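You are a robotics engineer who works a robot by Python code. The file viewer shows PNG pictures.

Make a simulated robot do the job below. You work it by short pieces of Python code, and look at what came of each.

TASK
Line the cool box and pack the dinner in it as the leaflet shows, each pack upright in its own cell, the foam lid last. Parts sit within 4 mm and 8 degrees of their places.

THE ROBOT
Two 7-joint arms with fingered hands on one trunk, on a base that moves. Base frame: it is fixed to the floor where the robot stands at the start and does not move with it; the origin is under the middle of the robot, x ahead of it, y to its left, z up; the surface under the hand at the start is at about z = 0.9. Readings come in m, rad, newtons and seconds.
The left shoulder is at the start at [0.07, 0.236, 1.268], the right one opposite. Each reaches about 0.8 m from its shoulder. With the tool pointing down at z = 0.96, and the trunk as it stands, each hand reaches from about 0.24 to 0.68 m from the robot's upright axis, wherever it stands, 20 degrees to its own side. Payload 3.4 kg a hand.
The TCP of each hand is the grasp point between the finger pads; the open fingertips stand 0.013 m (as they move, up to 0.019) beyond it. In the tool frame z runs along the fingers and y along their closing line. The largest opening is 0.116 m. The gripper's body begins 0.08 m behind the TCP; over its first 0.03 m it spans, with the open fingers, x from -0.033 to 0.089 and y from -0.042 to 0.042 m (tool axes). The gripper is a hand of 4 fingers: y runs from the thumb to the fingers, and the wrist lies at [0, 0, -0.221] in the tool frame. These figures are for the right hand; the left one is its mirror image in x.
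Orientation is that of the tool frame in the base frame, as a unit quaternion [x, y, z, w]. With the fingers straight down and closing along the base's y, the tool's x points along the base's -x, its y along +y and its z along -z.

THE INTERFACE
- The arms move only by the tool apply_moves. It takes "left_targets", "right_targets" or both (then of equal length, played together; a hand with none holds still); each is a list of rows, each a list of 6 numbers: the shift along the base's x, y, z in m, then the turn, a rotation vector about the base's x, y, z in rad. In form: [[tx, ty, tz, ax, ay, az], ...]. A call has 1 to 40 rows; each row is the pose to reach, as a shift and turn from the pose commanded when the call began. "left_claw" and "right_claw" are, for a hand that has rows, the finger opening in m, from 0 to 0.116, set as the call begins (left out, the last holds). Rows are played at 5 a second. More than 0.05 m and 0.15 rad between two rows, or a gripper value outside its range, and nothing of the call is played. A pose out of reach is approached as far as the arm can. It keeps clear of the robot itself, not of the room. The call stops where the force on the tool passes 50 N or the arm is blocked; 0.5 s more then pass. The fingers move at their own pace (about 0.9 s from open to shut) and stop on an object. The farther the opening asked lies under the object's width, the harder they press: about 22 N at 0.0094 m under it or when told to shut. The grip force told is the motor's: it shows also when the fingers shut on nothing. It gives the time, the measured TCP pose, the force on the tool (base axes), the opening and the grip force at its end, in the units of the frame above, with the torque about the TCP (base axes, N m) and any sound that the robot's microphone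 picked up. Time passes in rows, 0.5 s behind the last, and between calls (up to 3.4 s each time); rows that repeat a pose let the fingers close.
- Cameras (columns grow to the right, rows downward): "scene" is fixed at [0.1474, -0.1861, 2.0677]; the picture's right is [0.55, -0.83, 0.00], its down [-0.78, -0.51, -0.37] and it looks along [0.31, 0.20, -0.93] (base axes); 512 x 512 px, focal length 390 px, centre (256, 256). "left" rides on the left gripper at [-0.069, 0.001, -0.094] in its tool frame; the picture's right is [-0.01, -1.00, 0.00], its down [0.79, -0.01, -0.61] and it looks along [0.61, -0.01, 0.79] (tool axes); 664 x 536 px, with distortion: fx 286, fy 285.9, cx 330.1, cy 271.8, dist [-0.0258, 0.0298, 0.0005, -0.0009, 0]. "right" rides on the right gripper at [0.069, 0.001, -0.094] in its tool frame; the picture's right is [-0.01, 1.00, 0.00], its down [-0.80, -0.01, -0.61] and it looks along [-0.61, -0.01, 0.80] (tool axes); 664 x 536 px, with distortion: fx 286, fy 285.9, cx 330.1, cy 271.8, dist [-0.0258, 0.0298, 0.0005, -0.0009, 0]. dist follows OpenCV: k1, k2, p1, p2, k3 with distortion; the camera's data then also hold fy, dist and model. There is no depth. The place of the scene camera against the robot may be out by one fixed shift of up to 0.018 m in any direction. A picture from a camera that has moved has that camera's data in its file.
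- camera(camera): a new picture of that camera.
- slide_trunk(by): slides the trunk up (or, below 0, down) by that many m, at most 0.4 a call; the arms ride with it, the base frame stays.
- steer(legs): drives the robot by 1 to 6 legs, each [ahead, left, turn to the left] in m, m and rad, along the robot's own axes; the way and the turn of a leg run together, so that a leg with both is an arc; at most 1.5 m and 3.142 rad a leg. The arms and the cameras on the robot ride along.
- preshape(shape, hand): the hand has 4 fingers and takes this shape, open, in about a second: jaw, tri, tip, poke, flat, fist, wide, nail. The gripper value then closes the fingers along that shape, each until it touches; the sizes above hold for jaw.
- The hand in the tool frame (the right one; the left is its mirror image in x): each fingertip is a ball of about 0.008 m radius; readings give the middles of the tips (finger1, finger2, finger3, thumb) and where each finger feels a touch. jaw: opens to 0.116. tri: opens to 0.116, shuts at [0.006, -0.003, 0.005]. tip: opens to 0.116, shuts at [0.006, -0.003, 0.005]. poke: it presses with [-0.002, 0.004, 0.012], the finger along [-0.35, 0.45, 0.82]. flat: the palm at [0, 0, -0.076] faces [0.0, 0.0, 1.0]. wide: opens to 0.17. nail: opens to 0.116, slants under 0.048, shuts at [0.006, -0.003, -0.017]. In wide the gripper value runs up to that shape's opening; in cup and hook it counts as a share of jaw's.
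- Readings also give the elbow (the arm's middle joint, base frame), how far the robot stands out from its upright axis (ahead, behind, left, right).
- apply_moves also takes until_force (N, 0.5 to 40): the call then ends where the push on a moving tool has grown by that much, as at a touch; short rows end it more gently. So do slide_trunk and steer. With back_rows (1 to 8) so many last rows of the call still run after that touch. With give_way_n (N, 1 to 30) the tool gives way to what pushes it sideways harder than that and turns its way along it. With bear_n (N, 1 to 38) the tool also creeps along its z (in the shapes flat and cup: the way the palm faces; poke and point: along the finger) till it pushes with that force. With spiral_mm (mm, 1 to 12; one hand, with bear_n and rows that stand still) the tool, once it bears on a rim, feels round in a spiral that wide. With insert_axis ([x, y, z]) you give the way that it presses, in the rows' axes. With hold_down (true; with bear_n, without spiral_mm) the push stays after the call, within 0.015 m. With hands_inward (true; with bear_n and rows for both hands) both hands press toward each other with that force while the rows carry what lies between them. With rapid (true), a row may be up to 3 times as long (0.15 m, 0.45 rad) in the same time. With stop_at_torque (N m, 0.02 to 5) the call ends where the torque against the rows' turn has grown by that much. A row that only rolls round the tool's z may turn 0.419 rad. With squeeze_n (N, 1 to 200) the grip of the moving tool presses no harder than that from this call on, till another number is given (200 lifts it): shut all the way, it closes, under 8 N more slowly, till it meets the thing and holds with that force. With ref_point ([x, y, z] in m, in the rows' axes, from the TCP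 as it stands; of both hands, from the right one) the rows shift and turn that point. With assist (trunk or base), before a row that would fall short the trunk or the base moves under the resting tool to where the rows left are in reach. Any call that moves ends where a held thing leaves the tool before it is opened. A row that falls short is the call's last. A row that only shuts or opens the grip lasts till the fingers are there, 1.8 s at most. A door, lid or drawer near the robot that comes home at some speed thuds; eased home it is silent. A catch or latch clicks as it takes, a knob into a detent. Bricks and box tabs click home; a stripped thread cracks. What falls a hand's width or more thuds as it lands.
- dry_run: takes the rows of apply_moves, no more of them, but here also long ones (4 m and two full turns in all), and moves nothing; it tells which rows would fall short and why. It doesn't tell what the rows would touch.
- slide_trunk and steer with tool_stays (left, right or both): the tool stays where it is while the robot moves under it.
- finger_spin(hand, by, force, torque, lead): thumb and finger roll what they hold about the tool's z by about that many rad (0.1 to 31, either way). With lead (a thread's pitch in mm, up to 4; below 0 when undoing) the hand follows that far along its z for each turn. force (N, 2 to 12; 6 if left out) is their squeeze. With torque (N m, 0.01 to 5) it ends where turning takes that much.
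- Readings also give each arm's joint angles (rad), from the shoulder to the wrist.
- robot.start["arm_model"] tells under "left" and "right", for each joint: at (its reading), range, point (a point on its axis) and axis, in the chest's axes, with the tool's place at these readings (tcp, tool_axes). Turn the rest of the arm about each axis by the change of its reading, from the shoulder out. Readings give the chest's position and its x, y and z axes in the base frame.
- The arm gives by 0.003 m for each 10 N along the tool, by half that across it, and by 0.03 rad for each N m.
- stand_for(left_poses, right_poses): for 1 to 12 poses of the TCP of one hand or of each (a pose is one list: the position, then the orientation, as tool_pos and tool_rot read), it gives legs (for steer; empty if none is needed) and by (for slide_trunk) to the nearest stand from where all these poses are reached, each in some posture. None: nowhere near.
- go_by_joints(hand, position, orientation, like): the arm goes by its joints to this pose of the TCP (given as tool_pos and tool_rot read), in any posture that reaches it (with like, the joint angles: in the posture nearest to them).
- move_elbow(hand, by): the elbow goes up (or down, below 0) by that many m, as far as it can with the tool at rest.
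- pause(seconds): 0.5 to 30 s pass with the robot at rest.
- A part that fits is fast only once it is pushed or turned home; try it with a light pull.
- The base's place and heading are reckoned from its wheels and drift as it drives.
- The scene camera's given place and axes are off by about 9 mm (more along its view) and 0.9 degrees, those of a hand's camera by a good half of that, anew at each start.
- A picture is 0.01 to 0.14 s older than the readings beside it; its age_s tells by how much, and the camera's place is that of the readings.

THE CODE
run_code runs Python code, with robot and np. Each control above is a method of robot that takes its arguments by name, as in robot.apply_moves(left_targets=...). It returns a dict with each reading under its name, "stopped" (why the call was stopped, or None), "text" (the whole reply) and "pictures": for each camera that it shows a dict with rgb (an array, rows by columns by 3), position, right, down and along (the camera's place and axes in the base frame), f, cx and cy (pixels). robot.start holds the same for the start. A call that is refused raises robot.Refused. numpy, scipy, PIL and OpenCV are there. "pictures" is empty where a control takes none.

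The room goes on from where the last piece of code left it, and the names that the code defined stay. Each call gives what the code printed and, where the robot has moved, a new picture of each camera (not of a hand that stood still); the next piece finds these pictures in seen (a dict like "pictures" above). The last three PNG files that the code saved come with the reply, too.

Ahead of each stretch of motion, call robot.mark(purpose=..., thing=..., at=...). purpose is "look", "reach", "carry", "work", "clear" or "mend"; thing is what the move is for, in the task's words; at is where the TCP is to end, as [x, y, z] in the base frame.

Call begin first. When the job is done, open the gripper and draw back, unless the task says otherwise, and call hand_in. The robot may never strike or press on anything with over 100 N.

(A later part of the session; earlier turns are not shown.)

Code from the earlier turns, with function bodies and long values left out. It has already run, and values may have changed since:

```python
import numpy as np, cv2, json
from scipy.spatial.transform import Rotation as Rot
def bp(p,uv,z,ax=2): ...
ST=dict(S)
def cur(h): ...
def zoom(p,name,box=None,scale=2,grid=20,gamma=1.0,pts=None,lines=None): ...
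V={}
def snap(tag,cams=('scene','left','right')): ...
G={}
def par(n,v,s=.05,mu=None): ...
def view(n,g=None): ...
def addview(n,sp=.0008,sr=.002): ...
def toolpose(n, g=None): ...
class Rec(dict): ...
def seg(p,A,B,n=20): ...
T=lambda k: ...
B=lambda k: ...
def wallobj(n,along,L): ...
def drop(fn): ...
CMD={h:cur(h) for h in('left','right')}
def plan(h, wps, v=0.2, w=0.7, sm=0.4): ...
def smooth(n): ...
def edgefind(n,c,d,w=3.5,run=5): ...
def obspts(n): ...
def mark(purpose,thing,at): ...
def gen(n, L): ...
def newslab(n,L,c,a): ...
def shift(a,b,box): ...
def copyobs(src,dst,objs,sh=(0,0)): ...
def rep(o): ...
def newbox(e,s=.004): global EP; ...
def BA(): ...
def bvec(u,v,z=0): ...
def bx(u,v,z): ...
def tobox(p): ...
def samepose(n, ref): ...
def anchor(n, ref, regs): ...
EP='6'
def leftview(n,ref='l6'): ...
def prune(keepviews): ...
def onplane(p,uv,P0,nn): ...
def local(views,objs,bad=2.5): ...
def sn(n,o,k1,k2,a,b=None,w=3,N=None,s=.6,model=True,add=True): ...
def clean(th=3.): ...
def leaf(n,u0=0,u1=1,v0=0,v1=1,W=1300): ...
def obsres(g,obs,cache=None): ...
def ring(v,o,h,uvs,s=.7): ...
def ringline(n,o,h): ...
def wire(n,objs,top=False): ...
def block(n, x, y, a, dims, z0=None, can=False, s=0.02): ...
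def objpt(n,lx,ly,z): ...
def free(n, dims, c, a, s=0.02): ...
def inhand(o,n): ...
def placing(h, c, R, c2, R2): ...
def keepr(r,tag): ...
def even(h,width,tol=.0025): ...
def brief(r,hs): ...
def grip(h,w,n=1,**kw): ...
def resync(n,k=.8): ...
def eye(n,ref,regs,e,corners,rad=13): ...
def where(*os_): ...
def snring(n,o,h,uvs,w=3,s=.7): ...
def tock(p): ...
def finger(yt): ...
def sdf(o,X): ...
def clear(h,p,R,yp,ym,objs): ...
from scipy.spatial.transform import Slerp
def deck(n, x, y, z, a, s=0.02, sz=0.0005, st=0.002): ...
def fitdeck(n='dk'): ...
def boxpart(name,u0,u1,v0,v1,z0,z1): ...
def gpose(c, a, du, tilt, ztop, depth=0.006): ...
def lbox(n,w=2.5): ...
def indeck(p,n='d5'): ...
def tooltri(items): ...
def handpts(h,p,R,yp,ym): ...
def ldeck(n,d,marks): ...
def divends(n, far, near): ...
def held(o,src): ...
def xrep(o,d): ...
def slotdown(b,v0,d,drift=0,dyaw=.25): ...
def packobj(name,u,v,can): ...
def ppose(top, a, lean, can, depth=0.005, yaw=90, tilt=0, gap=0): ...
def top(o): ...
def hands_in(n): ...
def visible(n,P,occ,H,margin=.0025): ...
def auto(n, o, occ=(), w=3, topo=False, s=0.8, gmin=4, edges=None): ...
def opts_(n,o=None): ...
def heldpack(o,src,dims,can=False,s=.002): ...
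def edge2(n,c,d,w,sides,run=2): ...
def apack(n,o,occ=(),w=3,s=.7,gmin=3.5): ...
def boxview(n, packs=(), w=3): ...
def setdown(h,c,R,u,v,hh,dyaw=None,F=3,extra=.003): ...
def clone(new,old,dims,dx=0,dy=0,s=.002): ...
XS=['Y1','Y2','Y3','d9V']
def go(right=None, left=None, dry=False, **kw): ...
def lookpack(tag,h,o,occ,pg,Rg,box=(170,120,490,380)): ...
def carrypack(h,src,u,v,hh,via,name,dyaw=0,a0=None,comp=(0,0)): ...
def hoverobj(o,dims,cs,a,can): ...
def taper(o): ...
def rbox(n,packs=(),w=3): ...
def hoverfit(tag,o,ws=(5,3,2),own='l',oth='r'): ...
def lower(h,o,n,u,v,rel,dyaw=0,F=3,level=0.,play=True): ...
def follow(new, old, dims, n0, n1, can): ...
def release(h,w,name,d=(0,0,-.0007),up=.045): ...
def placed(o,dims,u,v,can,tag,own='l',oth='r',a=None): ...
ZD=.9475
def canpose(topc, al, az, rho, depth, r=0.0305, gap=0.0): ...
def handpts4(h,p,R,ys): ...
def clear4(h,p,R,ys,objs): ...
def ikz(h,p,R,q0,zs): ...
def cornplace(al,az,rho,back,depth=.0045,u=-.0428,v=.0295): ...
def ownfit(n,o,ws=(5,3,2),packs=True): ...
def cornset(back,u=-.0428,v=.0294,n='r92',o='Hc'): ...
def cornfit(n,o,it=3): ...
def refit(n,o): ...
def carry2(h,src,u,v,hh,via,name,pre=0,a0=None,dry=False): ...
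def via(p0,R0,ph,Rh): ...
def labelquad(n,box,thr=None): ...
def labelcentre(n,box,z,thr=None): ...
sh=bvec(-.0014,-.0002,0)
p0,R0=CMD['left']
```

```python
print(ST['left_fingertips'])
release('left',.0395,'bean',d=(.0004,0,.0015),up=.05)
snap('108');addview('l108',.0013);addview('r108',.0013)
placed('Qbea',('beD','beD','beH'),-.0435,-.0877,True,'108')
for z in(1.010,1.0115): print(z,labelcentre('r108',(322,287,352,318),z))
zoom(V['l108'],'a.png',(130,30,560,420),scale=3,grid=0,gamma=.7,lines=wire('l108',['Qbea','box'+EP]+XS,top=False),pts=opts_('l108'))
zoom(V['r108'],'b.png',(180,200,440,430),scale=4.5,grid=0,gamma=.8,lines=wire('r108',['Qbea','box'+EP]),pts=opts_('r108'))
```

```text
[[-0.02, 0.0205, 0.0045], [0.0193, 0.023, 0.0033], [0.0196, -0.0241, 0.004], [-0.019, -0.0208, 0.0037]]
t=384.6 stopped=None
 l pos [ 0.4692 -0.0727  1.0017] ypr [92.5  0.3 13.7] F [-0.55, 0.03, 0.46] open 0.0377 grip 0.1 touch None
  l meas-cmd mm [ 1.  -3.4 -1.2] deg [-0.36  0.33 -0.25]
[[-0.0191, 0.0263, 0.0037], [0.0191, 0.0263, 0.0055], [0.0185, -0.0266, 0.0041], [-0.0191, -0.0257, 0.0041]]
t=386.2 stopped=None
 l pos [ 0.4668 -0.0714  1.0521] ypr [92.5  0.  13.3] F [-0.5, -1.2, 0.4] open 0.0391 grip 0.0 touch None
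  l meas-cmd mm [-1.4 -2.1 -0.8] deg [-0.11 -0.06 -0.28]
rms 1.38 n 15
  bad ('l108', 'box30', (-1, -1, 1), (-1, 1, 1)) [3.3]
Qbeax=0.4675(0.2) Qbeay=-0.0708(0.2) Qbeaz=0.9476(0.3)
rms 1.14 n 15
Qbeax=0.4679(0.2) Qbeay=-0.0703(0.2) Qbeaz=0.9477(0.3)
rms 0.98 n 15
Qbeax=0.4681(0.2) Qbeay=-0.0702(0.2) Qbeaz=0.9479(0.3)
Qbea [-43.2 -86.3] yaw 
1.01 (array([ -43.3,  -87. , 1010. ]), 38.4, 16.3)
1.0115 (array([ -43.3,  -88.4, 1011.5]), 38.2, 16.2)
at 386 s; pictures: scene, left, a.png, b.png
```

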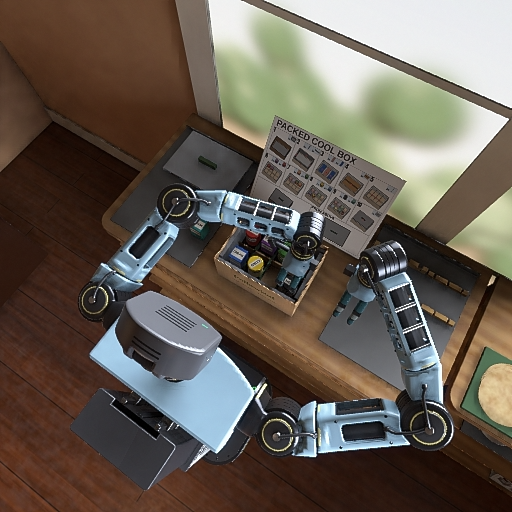

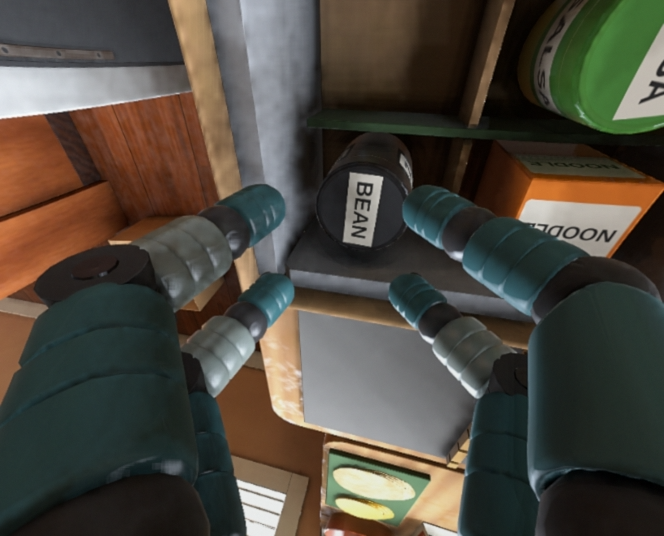

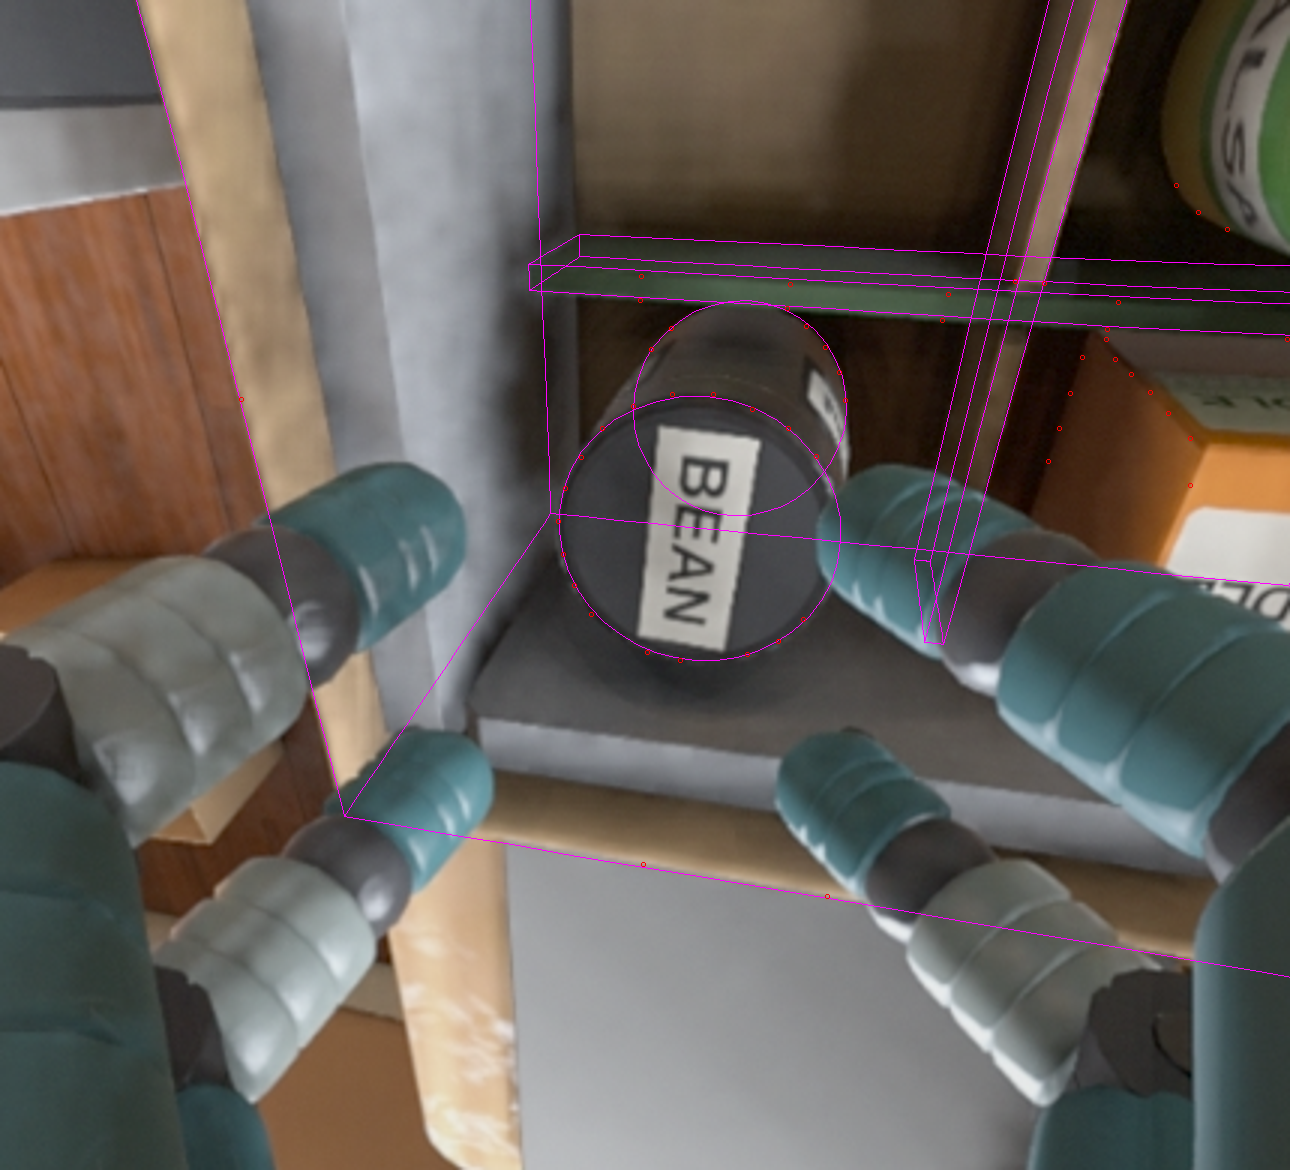

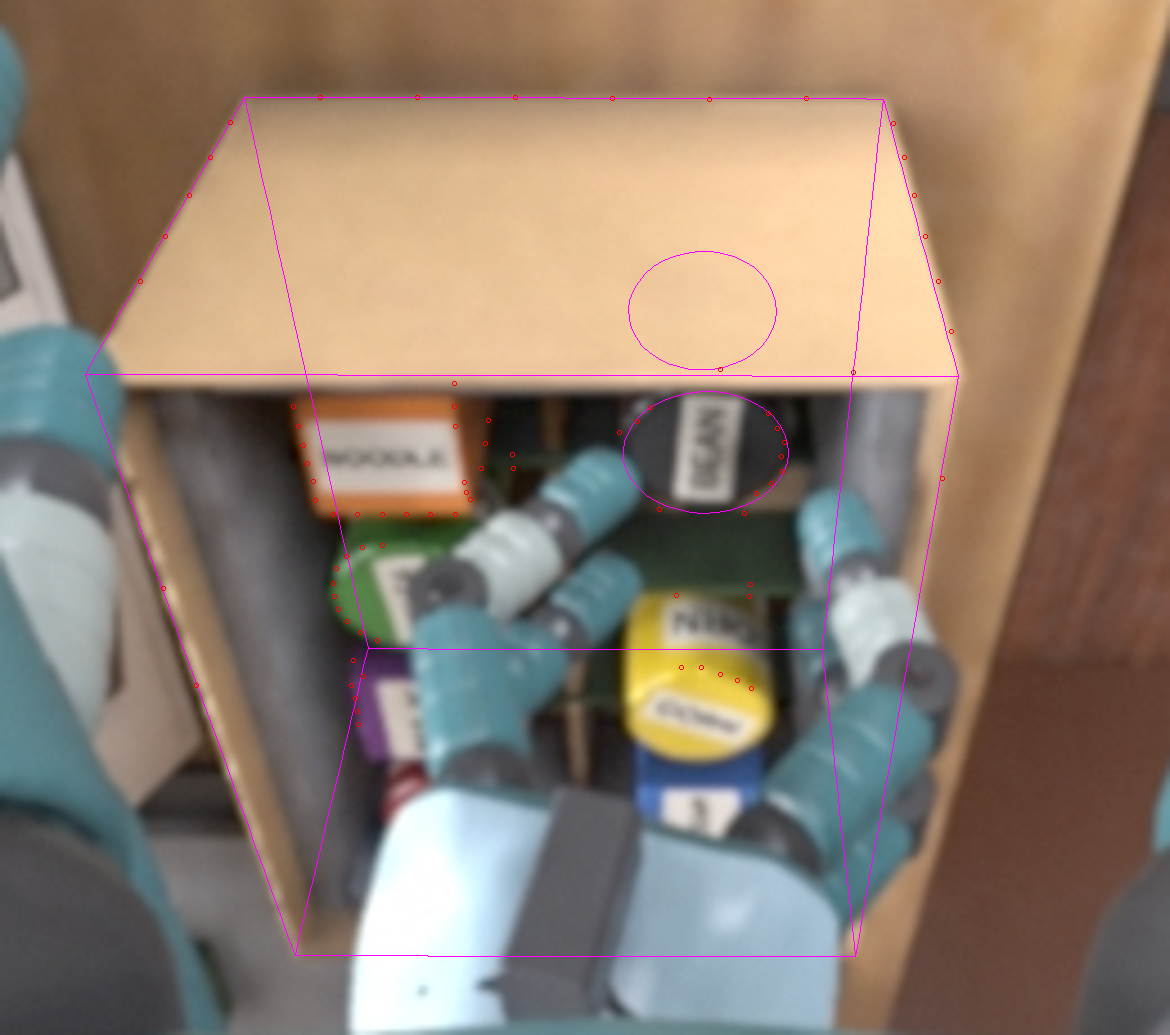

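```python
G['Qbeax'],G['Qbeay']=bx(-.0433,-.0873,0)[:2]
resync('l108',.7)
G['chW']=G['chL']=.042;G['chH']=.0643
pg,Rg,y=ppose(top('che'),G['chea'],-18,False,depth=.0052)
p0,R0=CMD['left']
mark('reach','cheese',pg)
pre=pg+[0,0,.035]
W=[(p0+[.002,.01,.03],R0,.12),((0.478,0.185,1.085),Rg,.24),(pg+[0,-.005,.075],Rg,.18),(pre,Rg,.1)]
go(left=W,lc=.054,squeeze_n=200)
d=lookpack('109','left','che',[],pre,Rg,box=(200,90,520,350))
for w in(3,2): apack('l109','che',[],w=w);local(['l109'],['che'])
pg,Rg,y=ppose(top('che'),G['chea'],-18,False,depth=.0052)
print(np.round((toolpose('l109')[0]-pg)*1000,1))
```

```text
resync left [-0.8 -1.9 -1.3] [ 0.29 -0.19 -0.25]
t=389.4 stopped=None
 l pos [0.4867 0.2761 0.9989] ypr [92.8  0.6 18. ] F [-0.2, -0.6, 0.4] open 0.0540 grip 0.1 touch None
  l meas-cmd mm [0.3 1.  0.2] deg [-0.62 -0.04  0.2 ]
rms 0.99 n 6

rms 0.98 n 6

rms 0.81 n 6

53 hand is off by [0.8 1.4 0.9] in tool [-1.3 -0.6 -1.1]
rms 0.76 n 9
chex=0.4851(1.3) chey=0.2736(1.3) chea=0.0282(4.0)
rms 0.6 n 9
chex=0.4851(1.3) chey=0.2737(1.3) chea=0.0294(4.0)
[ 0.8  1.5 36. ]
at 389 s; pictures: scene, left, a.png
```

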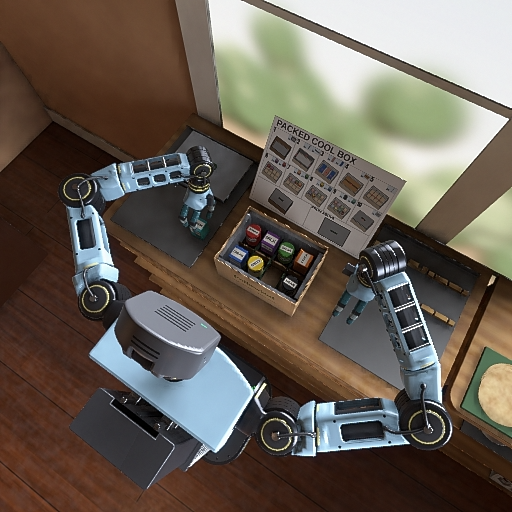

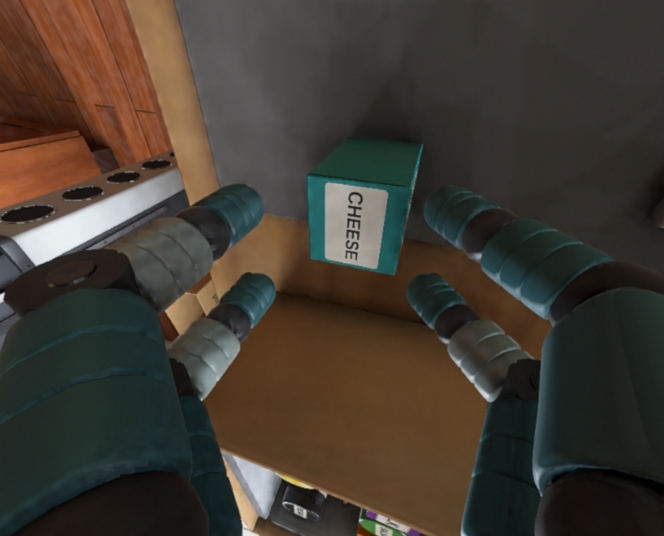

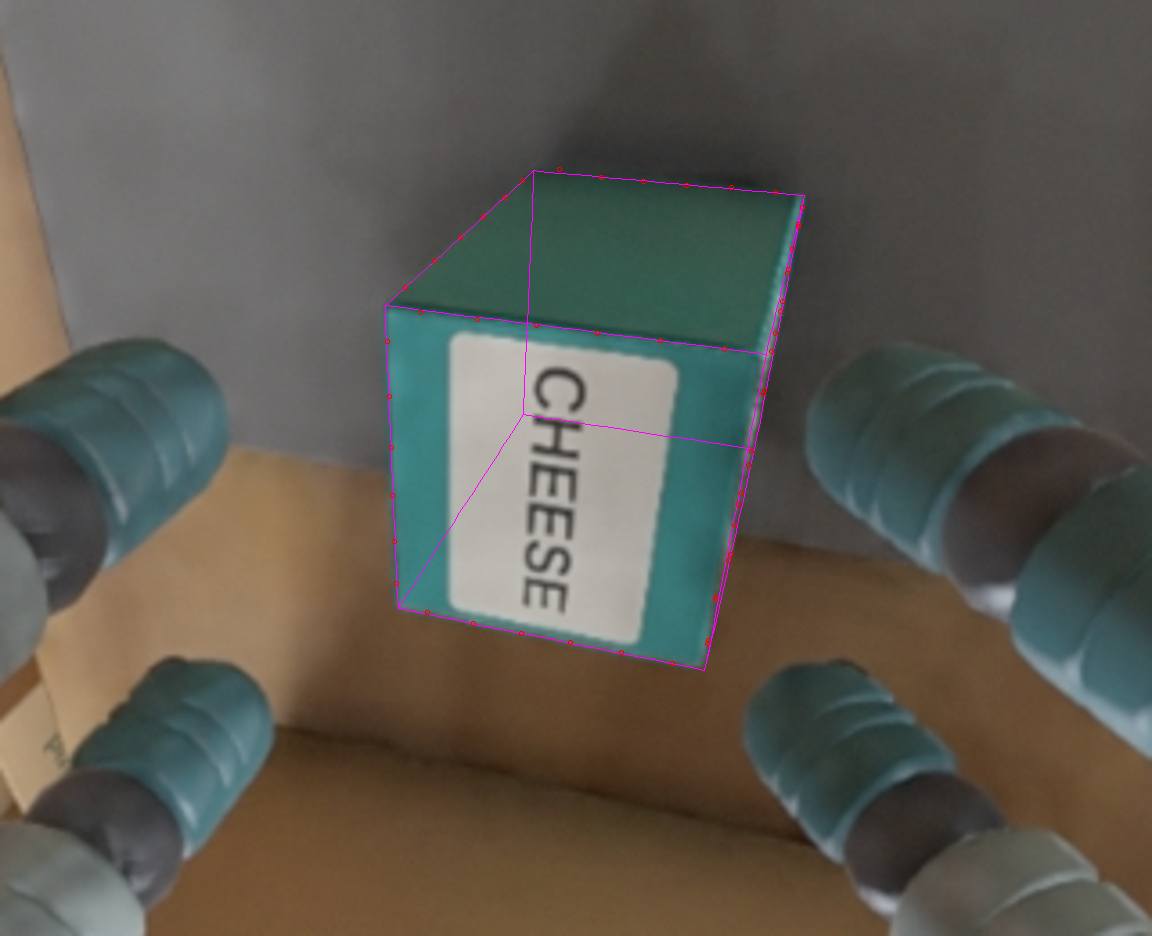

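```python
resync('l109',1.)
p0,R0=CMD['left'];dd=pg-p0;tgt=p0+dd*[.5,.5,1]
go(left=[(tgt,Rg,.06)],sm=.3)
d=lookpack('110','left','che',[],pg,Rg)
```

```text
resync left [1.  0.1 1. ] [-0.56 -0.12  0.33]
t=390.9 stopped=None
 l pos [0.4889 0.2748 0.9649] ypr [91.7 -0.1 17.9] F [0.1, 0.2, 0.7] open 0.0540 grip 0.0 touch None
  l meas-cmd mm [1.9 0.4 1.2] deg [ 0.11 -0.1   0.02]
rms 2.17 n 6
  bad ('l110', 'che', (-1, 1, 0), (-1, 1, 1)) [ 1.4  1.5  1.6  1.6  2.  -2.8]
  bad ('l110', 'che', (-1, 1, 1), (1, 1, 1)) [1.9]
  bad ('l110', 'che', (1, -1, 0), (1, -1, 1)) [3.3 2.3 1.1 0.4]

rms 1.49 n 6
  bad ('l110', 'che', (-1, 1, 0), (1, 1, 0)) [-0.7  2.6  2. ]

rms 1.07 n 6

52 hand is off by [1.6 0.5 0.9] in tool [-0.4 -1.2 -1.4]
at 391 s; pictures: scene, left, a.png
```

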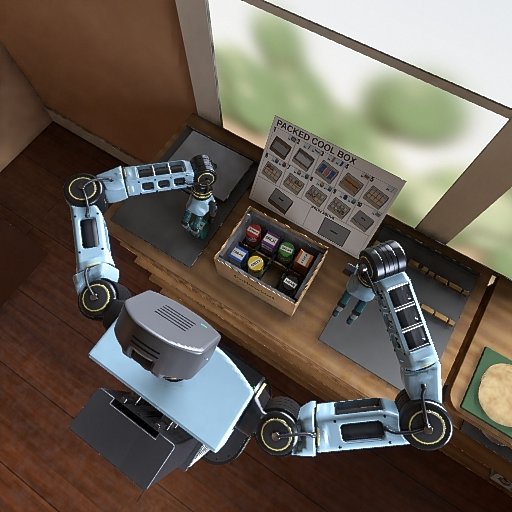

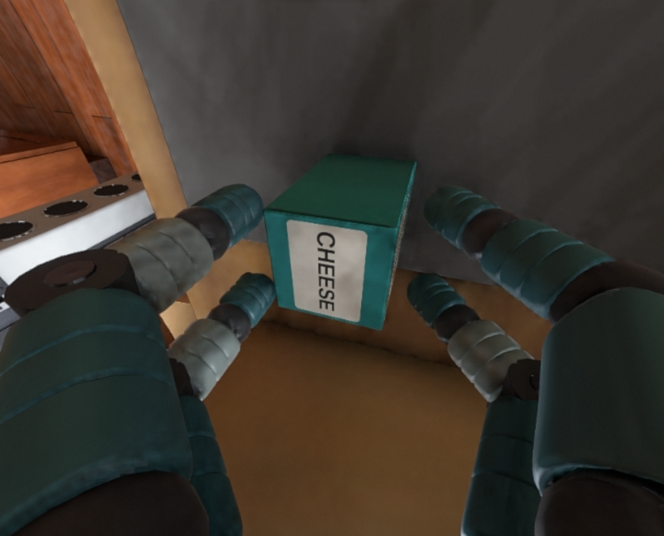

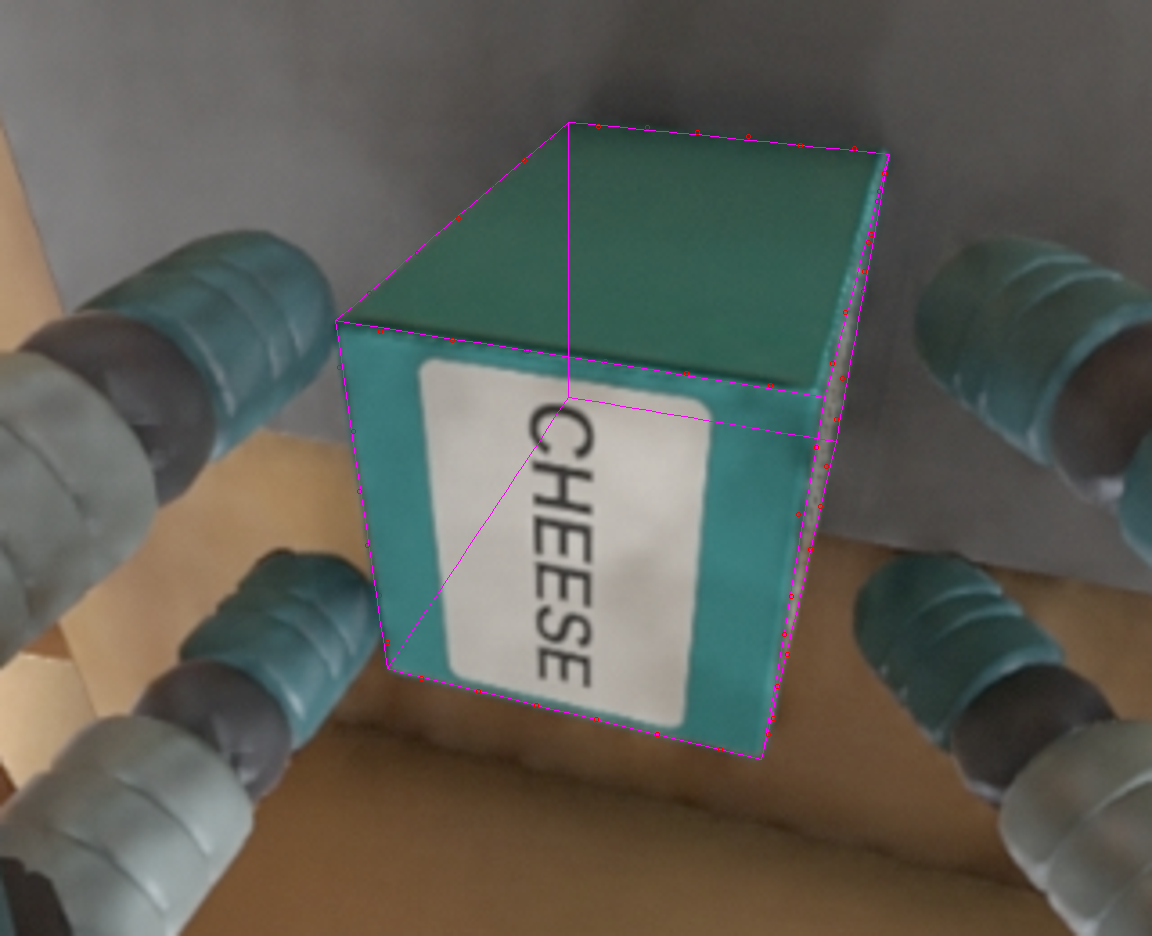

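```python
p0,R0=CMD['left']
go(left=[(p0+[-.0006,-.0001,-.0006],R0,.02)],sm=0)
d=lookpack('111','left','che',[],pg,Rg)
assert np.abs(d).max()<.0015
grip('left',0.0,squeeze_n=10)
resync('l111',.9)
d=lookpack('112','left','che',[],pg,Rg)
def via(p0,R0,ph,Rh):
    sl=Slerp([0,1],Rot.concatenate([R0,Rh]))
    return [(p0+[0,0,.025],R0,.07),(p0+[-.001,-.012,.11],sl(.2),.16),((0.478,0.20,1.114),sl(.6),.2),((ph[0]+.001,ph[1]+.015,1.112),Rh,.2)]
print(carry2('left','che',-.0422,-.0286,G['chH'],via,'cheese',pre=-2,dry=True))
```

```text
t=391.1 stopped=None
 l pos [0.4888 0.2748 0.9646] ypr [91.7 -0.1 17.9] F [-0.6, 0.5, -1.2] open 0.0540 grip 0.1 touch None
  l meas-cmd mm [2.4 0.5 1.5] deg [ 0.11 -0.1   0.02]
rms 2.84 n 6
  bad ('l111', 'che', (-1, 1, 0), (-1, 1, 1)) [ 1.4  1.5  1.5  1.7 -8.2]
  bad ('l111', 'che', (1, -1, 0), (1, -1, 1)) [ 3.   2.   1.4 -0.1]
  bad ('l111', 'che', (1, 1, 0), (1, 1, 1)) [-0.  -0.2 -0.1 -1.4 -4. ]

rms 1.35 n 6
  bad ('l111', 'che', (-1, 1, 0), (1, 1, 0)) [-0.7  3.1  0.8  1.9]

rms 1.0 n 6

45 hand is off by [1.5 0.6 0.8] in tool [-0.5 -1.2 -1.2]
t=392.3 stopped=None
 l pos [0.4872 0.2749 0.9636] ypr [91.7  0.1 17.9] F [0.14, 0.04, -0.12] open 0.0403 grip 9.8 touch [[-0.0192, 0.023, 0.003], [0.019, 0.0217, 0.0033], [0.0187, -0.0219, 0.0061], [-0.0174, -0.0214, 0.0061]]
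resync left [ 1.6 -0.1  1.4] [ 0.22 -0.06  0.2 ]
rms 1.43 n 6

rms 1.3 n 6
  bad ('l112', 'che', (1, -1, 0), (1, 1, 0)) [-1.7 -2.2]

rms 1.25 n 6
  bad ('l112', 'che', (1, -1, 0), (1, 1, 0)) [-1.8]

37 hand is off by [-0.2  0.3 -0.9] in tool [-0.3 -0.1  0.9]
[ 0.4683 -0.0119  1.0435] {'wF': 56.2, 'wN': 3.2, 'wL': 78.0, 'wR': 61.8, 'cF': 69.5, 'cN': 12.7, 'cL': 82.1, 'cR': 74.6, 'ld': 7.3, 'x0': 3.5, 'x1': 3.1, 'x2': 57.6, 'Qmil': 11.6, 'Qtom': 69.1, 'Qnoo': 13.2, 'Qsal': 6.3, 'Qcor': 15.2, 'Qcre': 66.8, 'Qbea': 17.2}
18 ['every row is in reach']
True
at 392 s; pictures: scene, left, a.png
```

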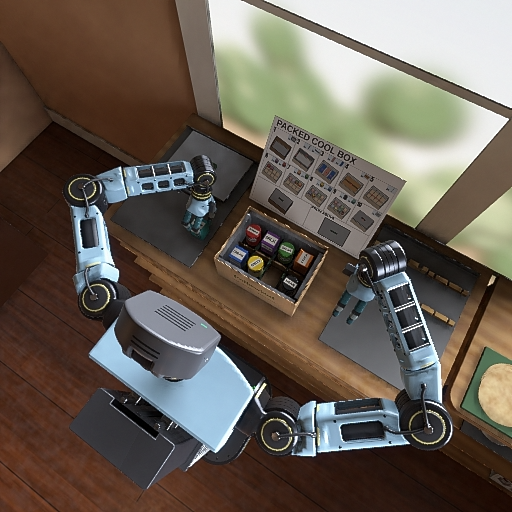

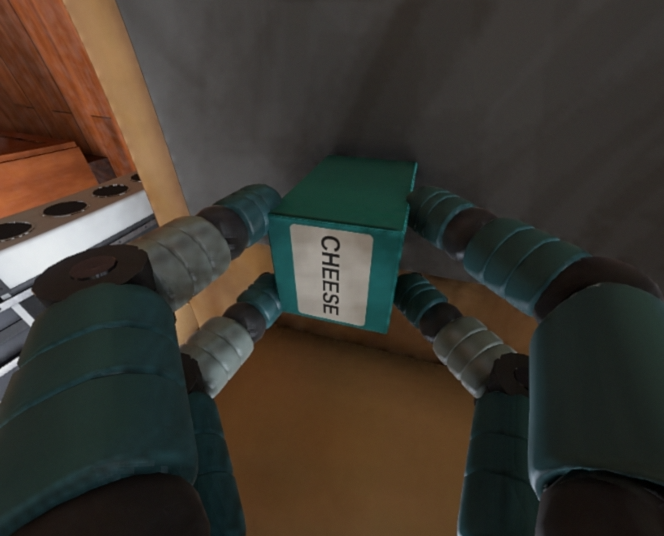

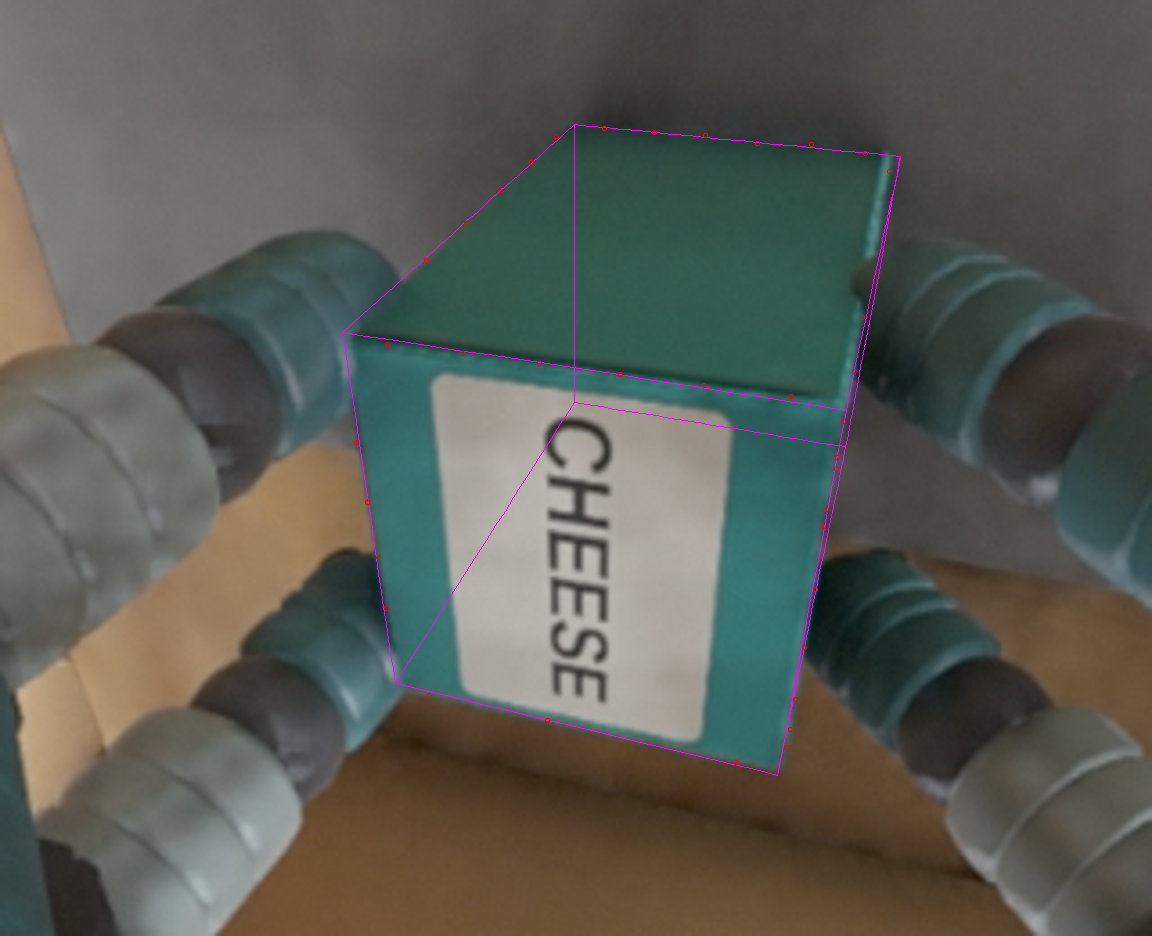

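```python
resync('l112',.9)
cs=carry2('left','che',-.0422,-.0286,G['chH'],via,'cheese',pre=-2)
snap('113');addview('l113',.0013);addview('r113',.0013)
hoverobj('He',('chW','chL','chH'),cs+bvec(-.001,0,0),BA(),False)
c,R=hoverfit('113','He')
zoom(V['l113'],'a.png',(130,30,560,420),scale=3,grid=0,gamma=.7,lines=wire('l113',['He','box'+EP]+XS,top=False),pts=opts_('l113'))
zoom(V['r113'],'b.png',(180,200,440,430),scale=4.5,grid=0,gamma=.8,lines=wire('r113',['He','box'+EP]),pts=opts_('r113'))
```

```text
resync left [-1.5 -0.3 -1.5] [-0.22 -0.31 -0.08]
[ 0.467  -0.0121  1.042 ] {'wF': 57.6, 'wN': 1.6, 'wL': 77.1, 'wR': 61.6, 'cF': 70.9, 'cN': 11.0, 'cL': 81.5, 'cR': 74.4, 'ld': 7.3, 'x0': 2.4, 'x1': 2.3, 'x2': 57.7, 'Qmil': 11.6, 'Qtom': 68.2, 'Qnoo': 12.7, 'Qsal': 6.0, 'Qcor': 15.4, 'Qcre': 65.5, 'Qbea': 17.8}
t=396.4 stopped=None
 l pos [ 0.4655 -0.0123  1.0439] ypr [92.6  0.  16. ] F [-0.2, 0.6, -1.0] open 0.0399 grip 9.8 touch [[-0.0189, 0.0218, 0.0029], [0.0189, 0.0222, 0.0027], [0.0192, -0.0231, 0.0061], [-0.0176, -0.0215, 0.0068]]
  l meas-cmd mm [-1.5 -0.2  1.9] deg [-0.04  0.24 -0.23]
rms 0.98 n 18
Hex=0.4660(0.1) Hey=-0.0111(0.2) Hez=1.0212(0.2) Hea=0.0711(3.9) Hep=-0.0025(3.4) Her=0.0093(2.7)
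rms 0.9 n 18
  bad ('r113', 'He', (-1, -1, 0), (1, -1, 0)) [2.9]
Hex=0.4660(0.1) Hey=-0.0111(0.2) Hez=1.0215(0.2) Hea=0.0655(3.5) Hep=-0.0048(2.9) Her=0.0092(2.6)
rms 0.84 n 18
Hex=0.4660(0.1) Hey=-0.0112(0.2) Hez=1.0214(0.2) Hea=0.0652(3.5) Hep=-0.0057(2.9) Her=0.0101(2.6)
tool [ 0.4669 -0.011   1.0427] cmd [ 0.467  -0.0121  1.042 ] in hand [ 0.1 -5.  20.8] obj in box [ -42.4  -27.2 1021.4] ypr [ 0.95 -0.33  0.58]
bottom [-42.2 -26.9 989.3] top [ -42.6  -27.6 1053.5]
at 396 s; pictures: scene, left, a.png, b.png
```

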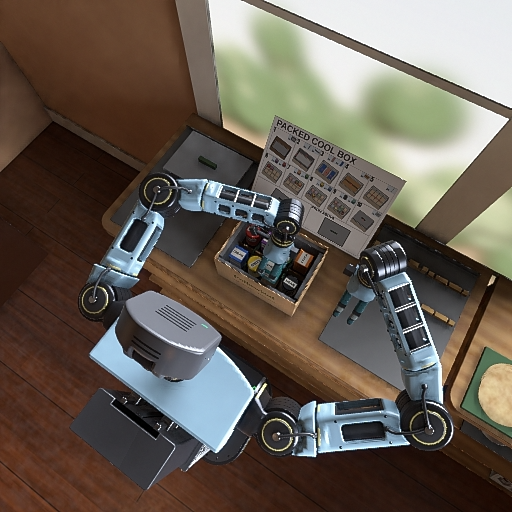

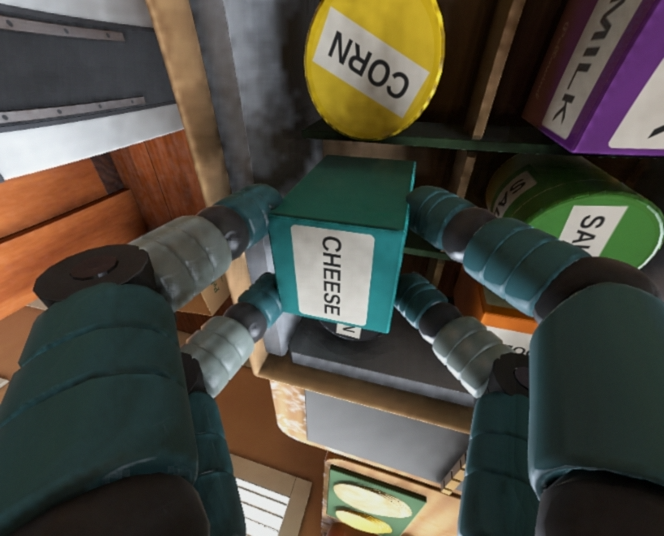

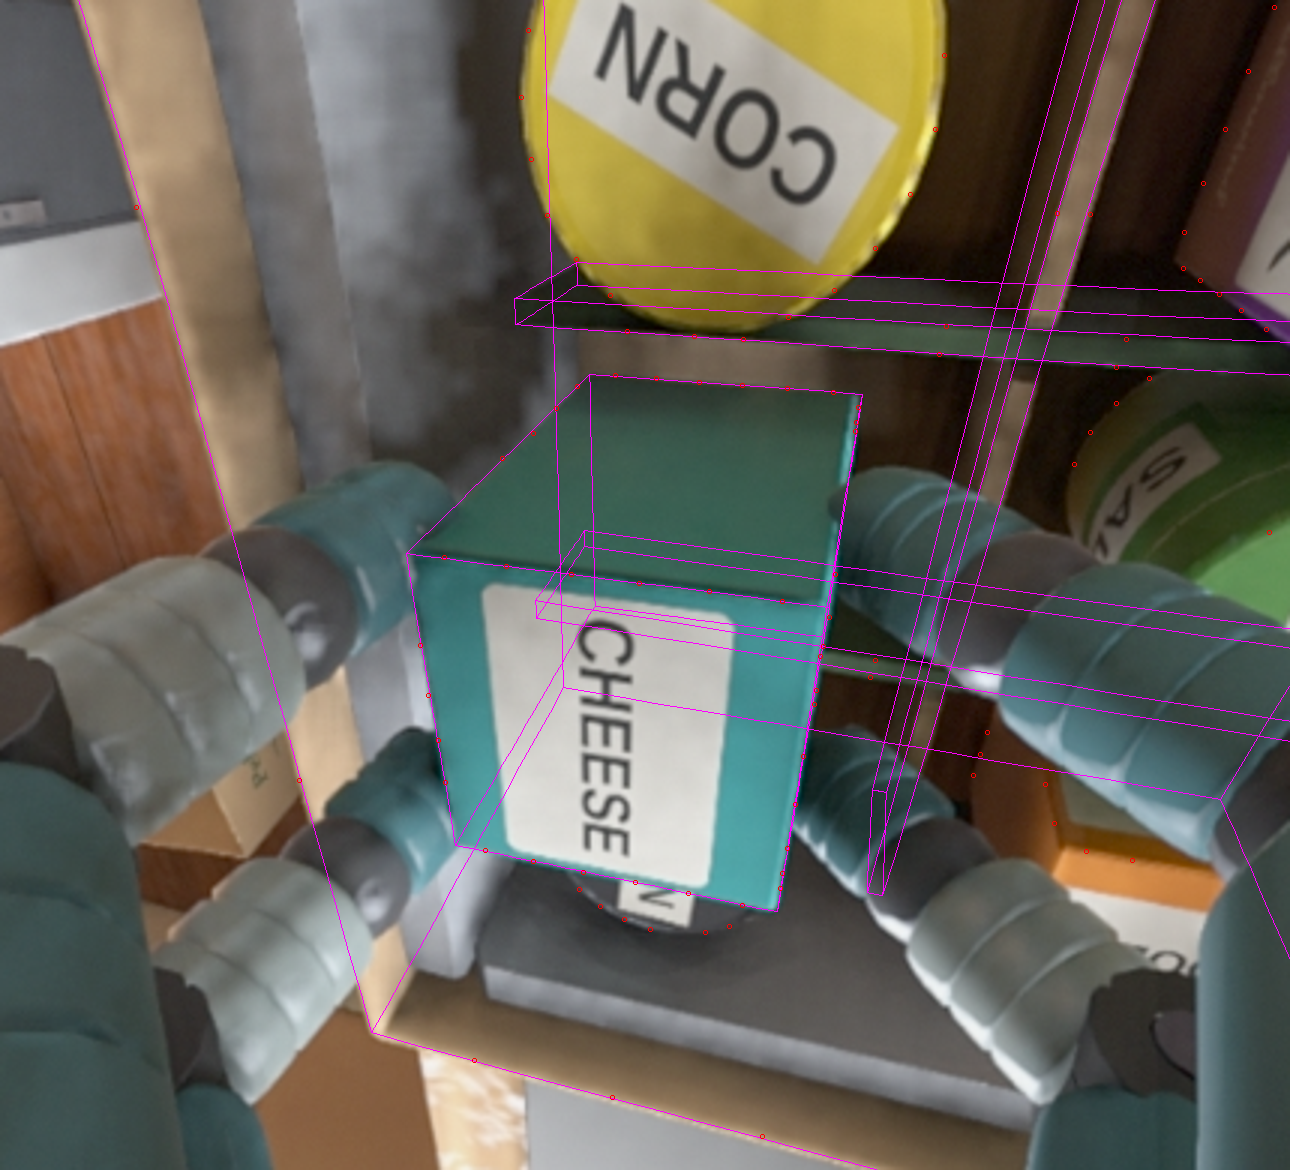

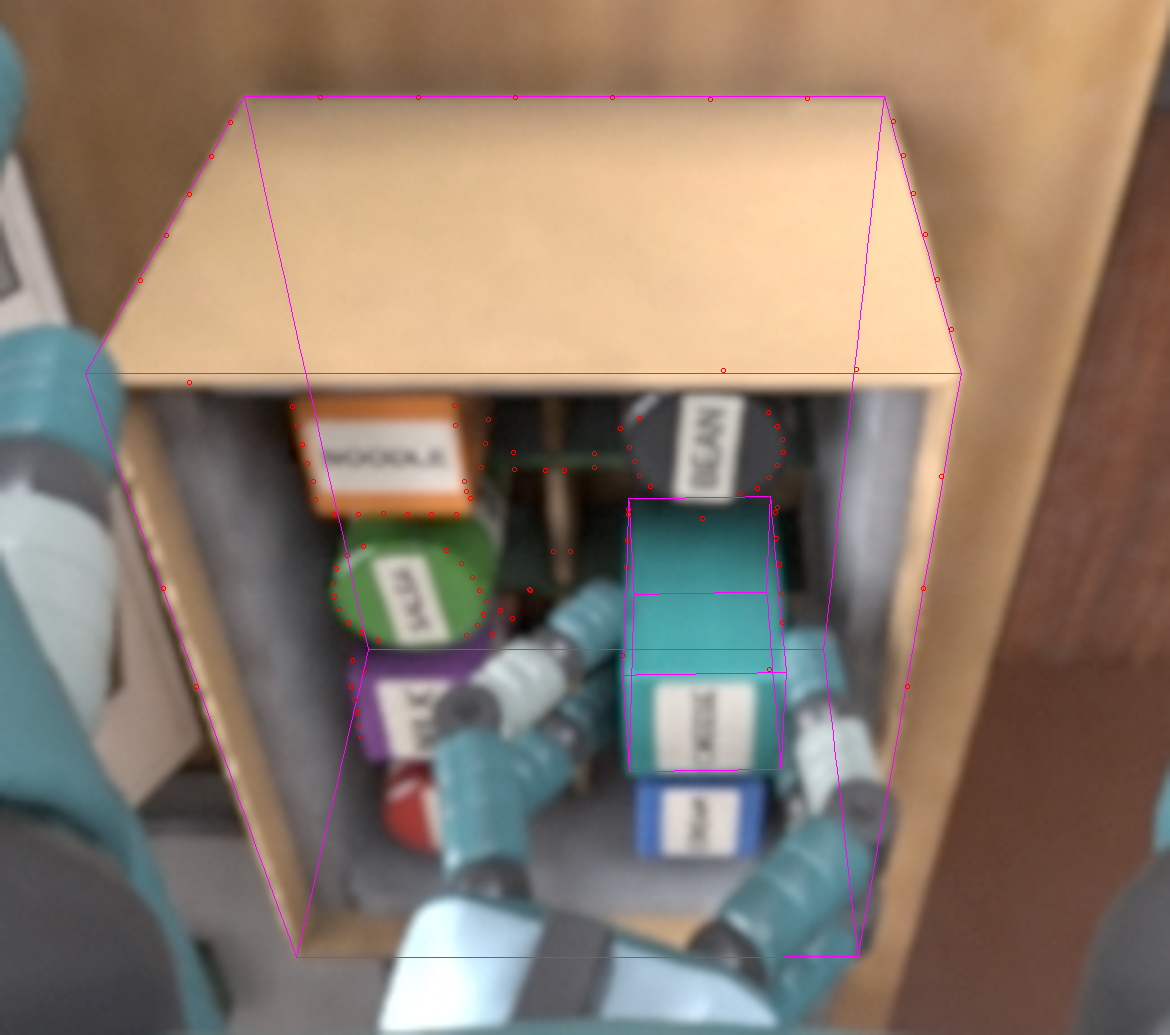

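```python
mark('carry','cheese',CMD['left'][0]-[0,0,.041])
lower('left','He','l113',-.0426,-.0281,.0465,dyaw=-.008)
snap('114');addview('l114',.0013);addview('r114',.0013)
follow('Se','He',('chW','chL','chH'),'l113','l114',False)
c,R=hoverfit('114','Se',ws=(5,3,2))
zoom(V['l114'],'a.png',(130,30,560,420),scale=3,grid=0,gamma=.7,lines=wire('l114',['Se','box'+EP]+XS,top=False),pts=opts_('l114'))
zoom(V['r114'],'b.png',(180,200,440,430),scale=4.5,grid=0,gamma=.8,lines=wire('r114',['Se','box'+EP]),pts=opts_('r114'))
```

```text
released room {'wN': -0.9, 'cN': 9.1, 'ld': 4.8, 'x0': 1.5, 'x1': 2.0, 'Qmil': 11.7, 'Qsal': 5.2}
t=399.4 stopped=stopped in row 11 (left hand): the force on the tool changed by as much as was asked; the commanded pose now lies on the row's line, as far along as the tool got
 l pos [ 0.4664 -0.0133  1.0015] ypr [92.1 -0.1 16. ] F [-0.2, -0.5, 0.1] open 0.0398 grip 9.6 touch [[-0.0189, 0.0226, 0.0032], [0.0188, 0.0229, 0.0028], [0.0188, -0.0224, 0.0057], [-0.0176, -0.0224, 0.0057]]
  l meas-cmd mm [-0.3  0.   0. ] deg [ 0.05  0.25 -0.28]
went down 42.4 expected 41.8
rms 0.99 n 18
Sex=0.4663(0.1) Sey=-0.0121(0.3) Sez=0.9793(0.2) Sea=0.0536(4.1) Sep=-0.0090(3.5) Ser=0.0097(4.7)
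rms 0.88 n 18
Sex=0.4663(0.1) Sey=-0.0122(0.3) Sez=0.9795(0.2) Sea=0.0565(3.9) Sep=-0.0082(3.5) Ser=0.0084(4.7)
rms 0.83 n 18
Sex=0.4663(0.1) Sey=-0.0123(0.3) Sez=0.9798(0.2) Sea=0.0568(3.9) Sep=-0.0079(3.5) Ser=0.0084(4.7)
tool [ 0.4671 -0.0125  1.0005] cmd [ 0.4667 -0.0133  1.0015] in hand [-0.1 -5.  20.1] obj in box [-42.2 -28.4 979.8] ypr [ 0.47 -0.45  0.48]
bottom [-42.  -28.1 947.7] top [ -42.5  -28.7 1012. ]
at 399 s; pictures: scene, left, a.png, b.png
```

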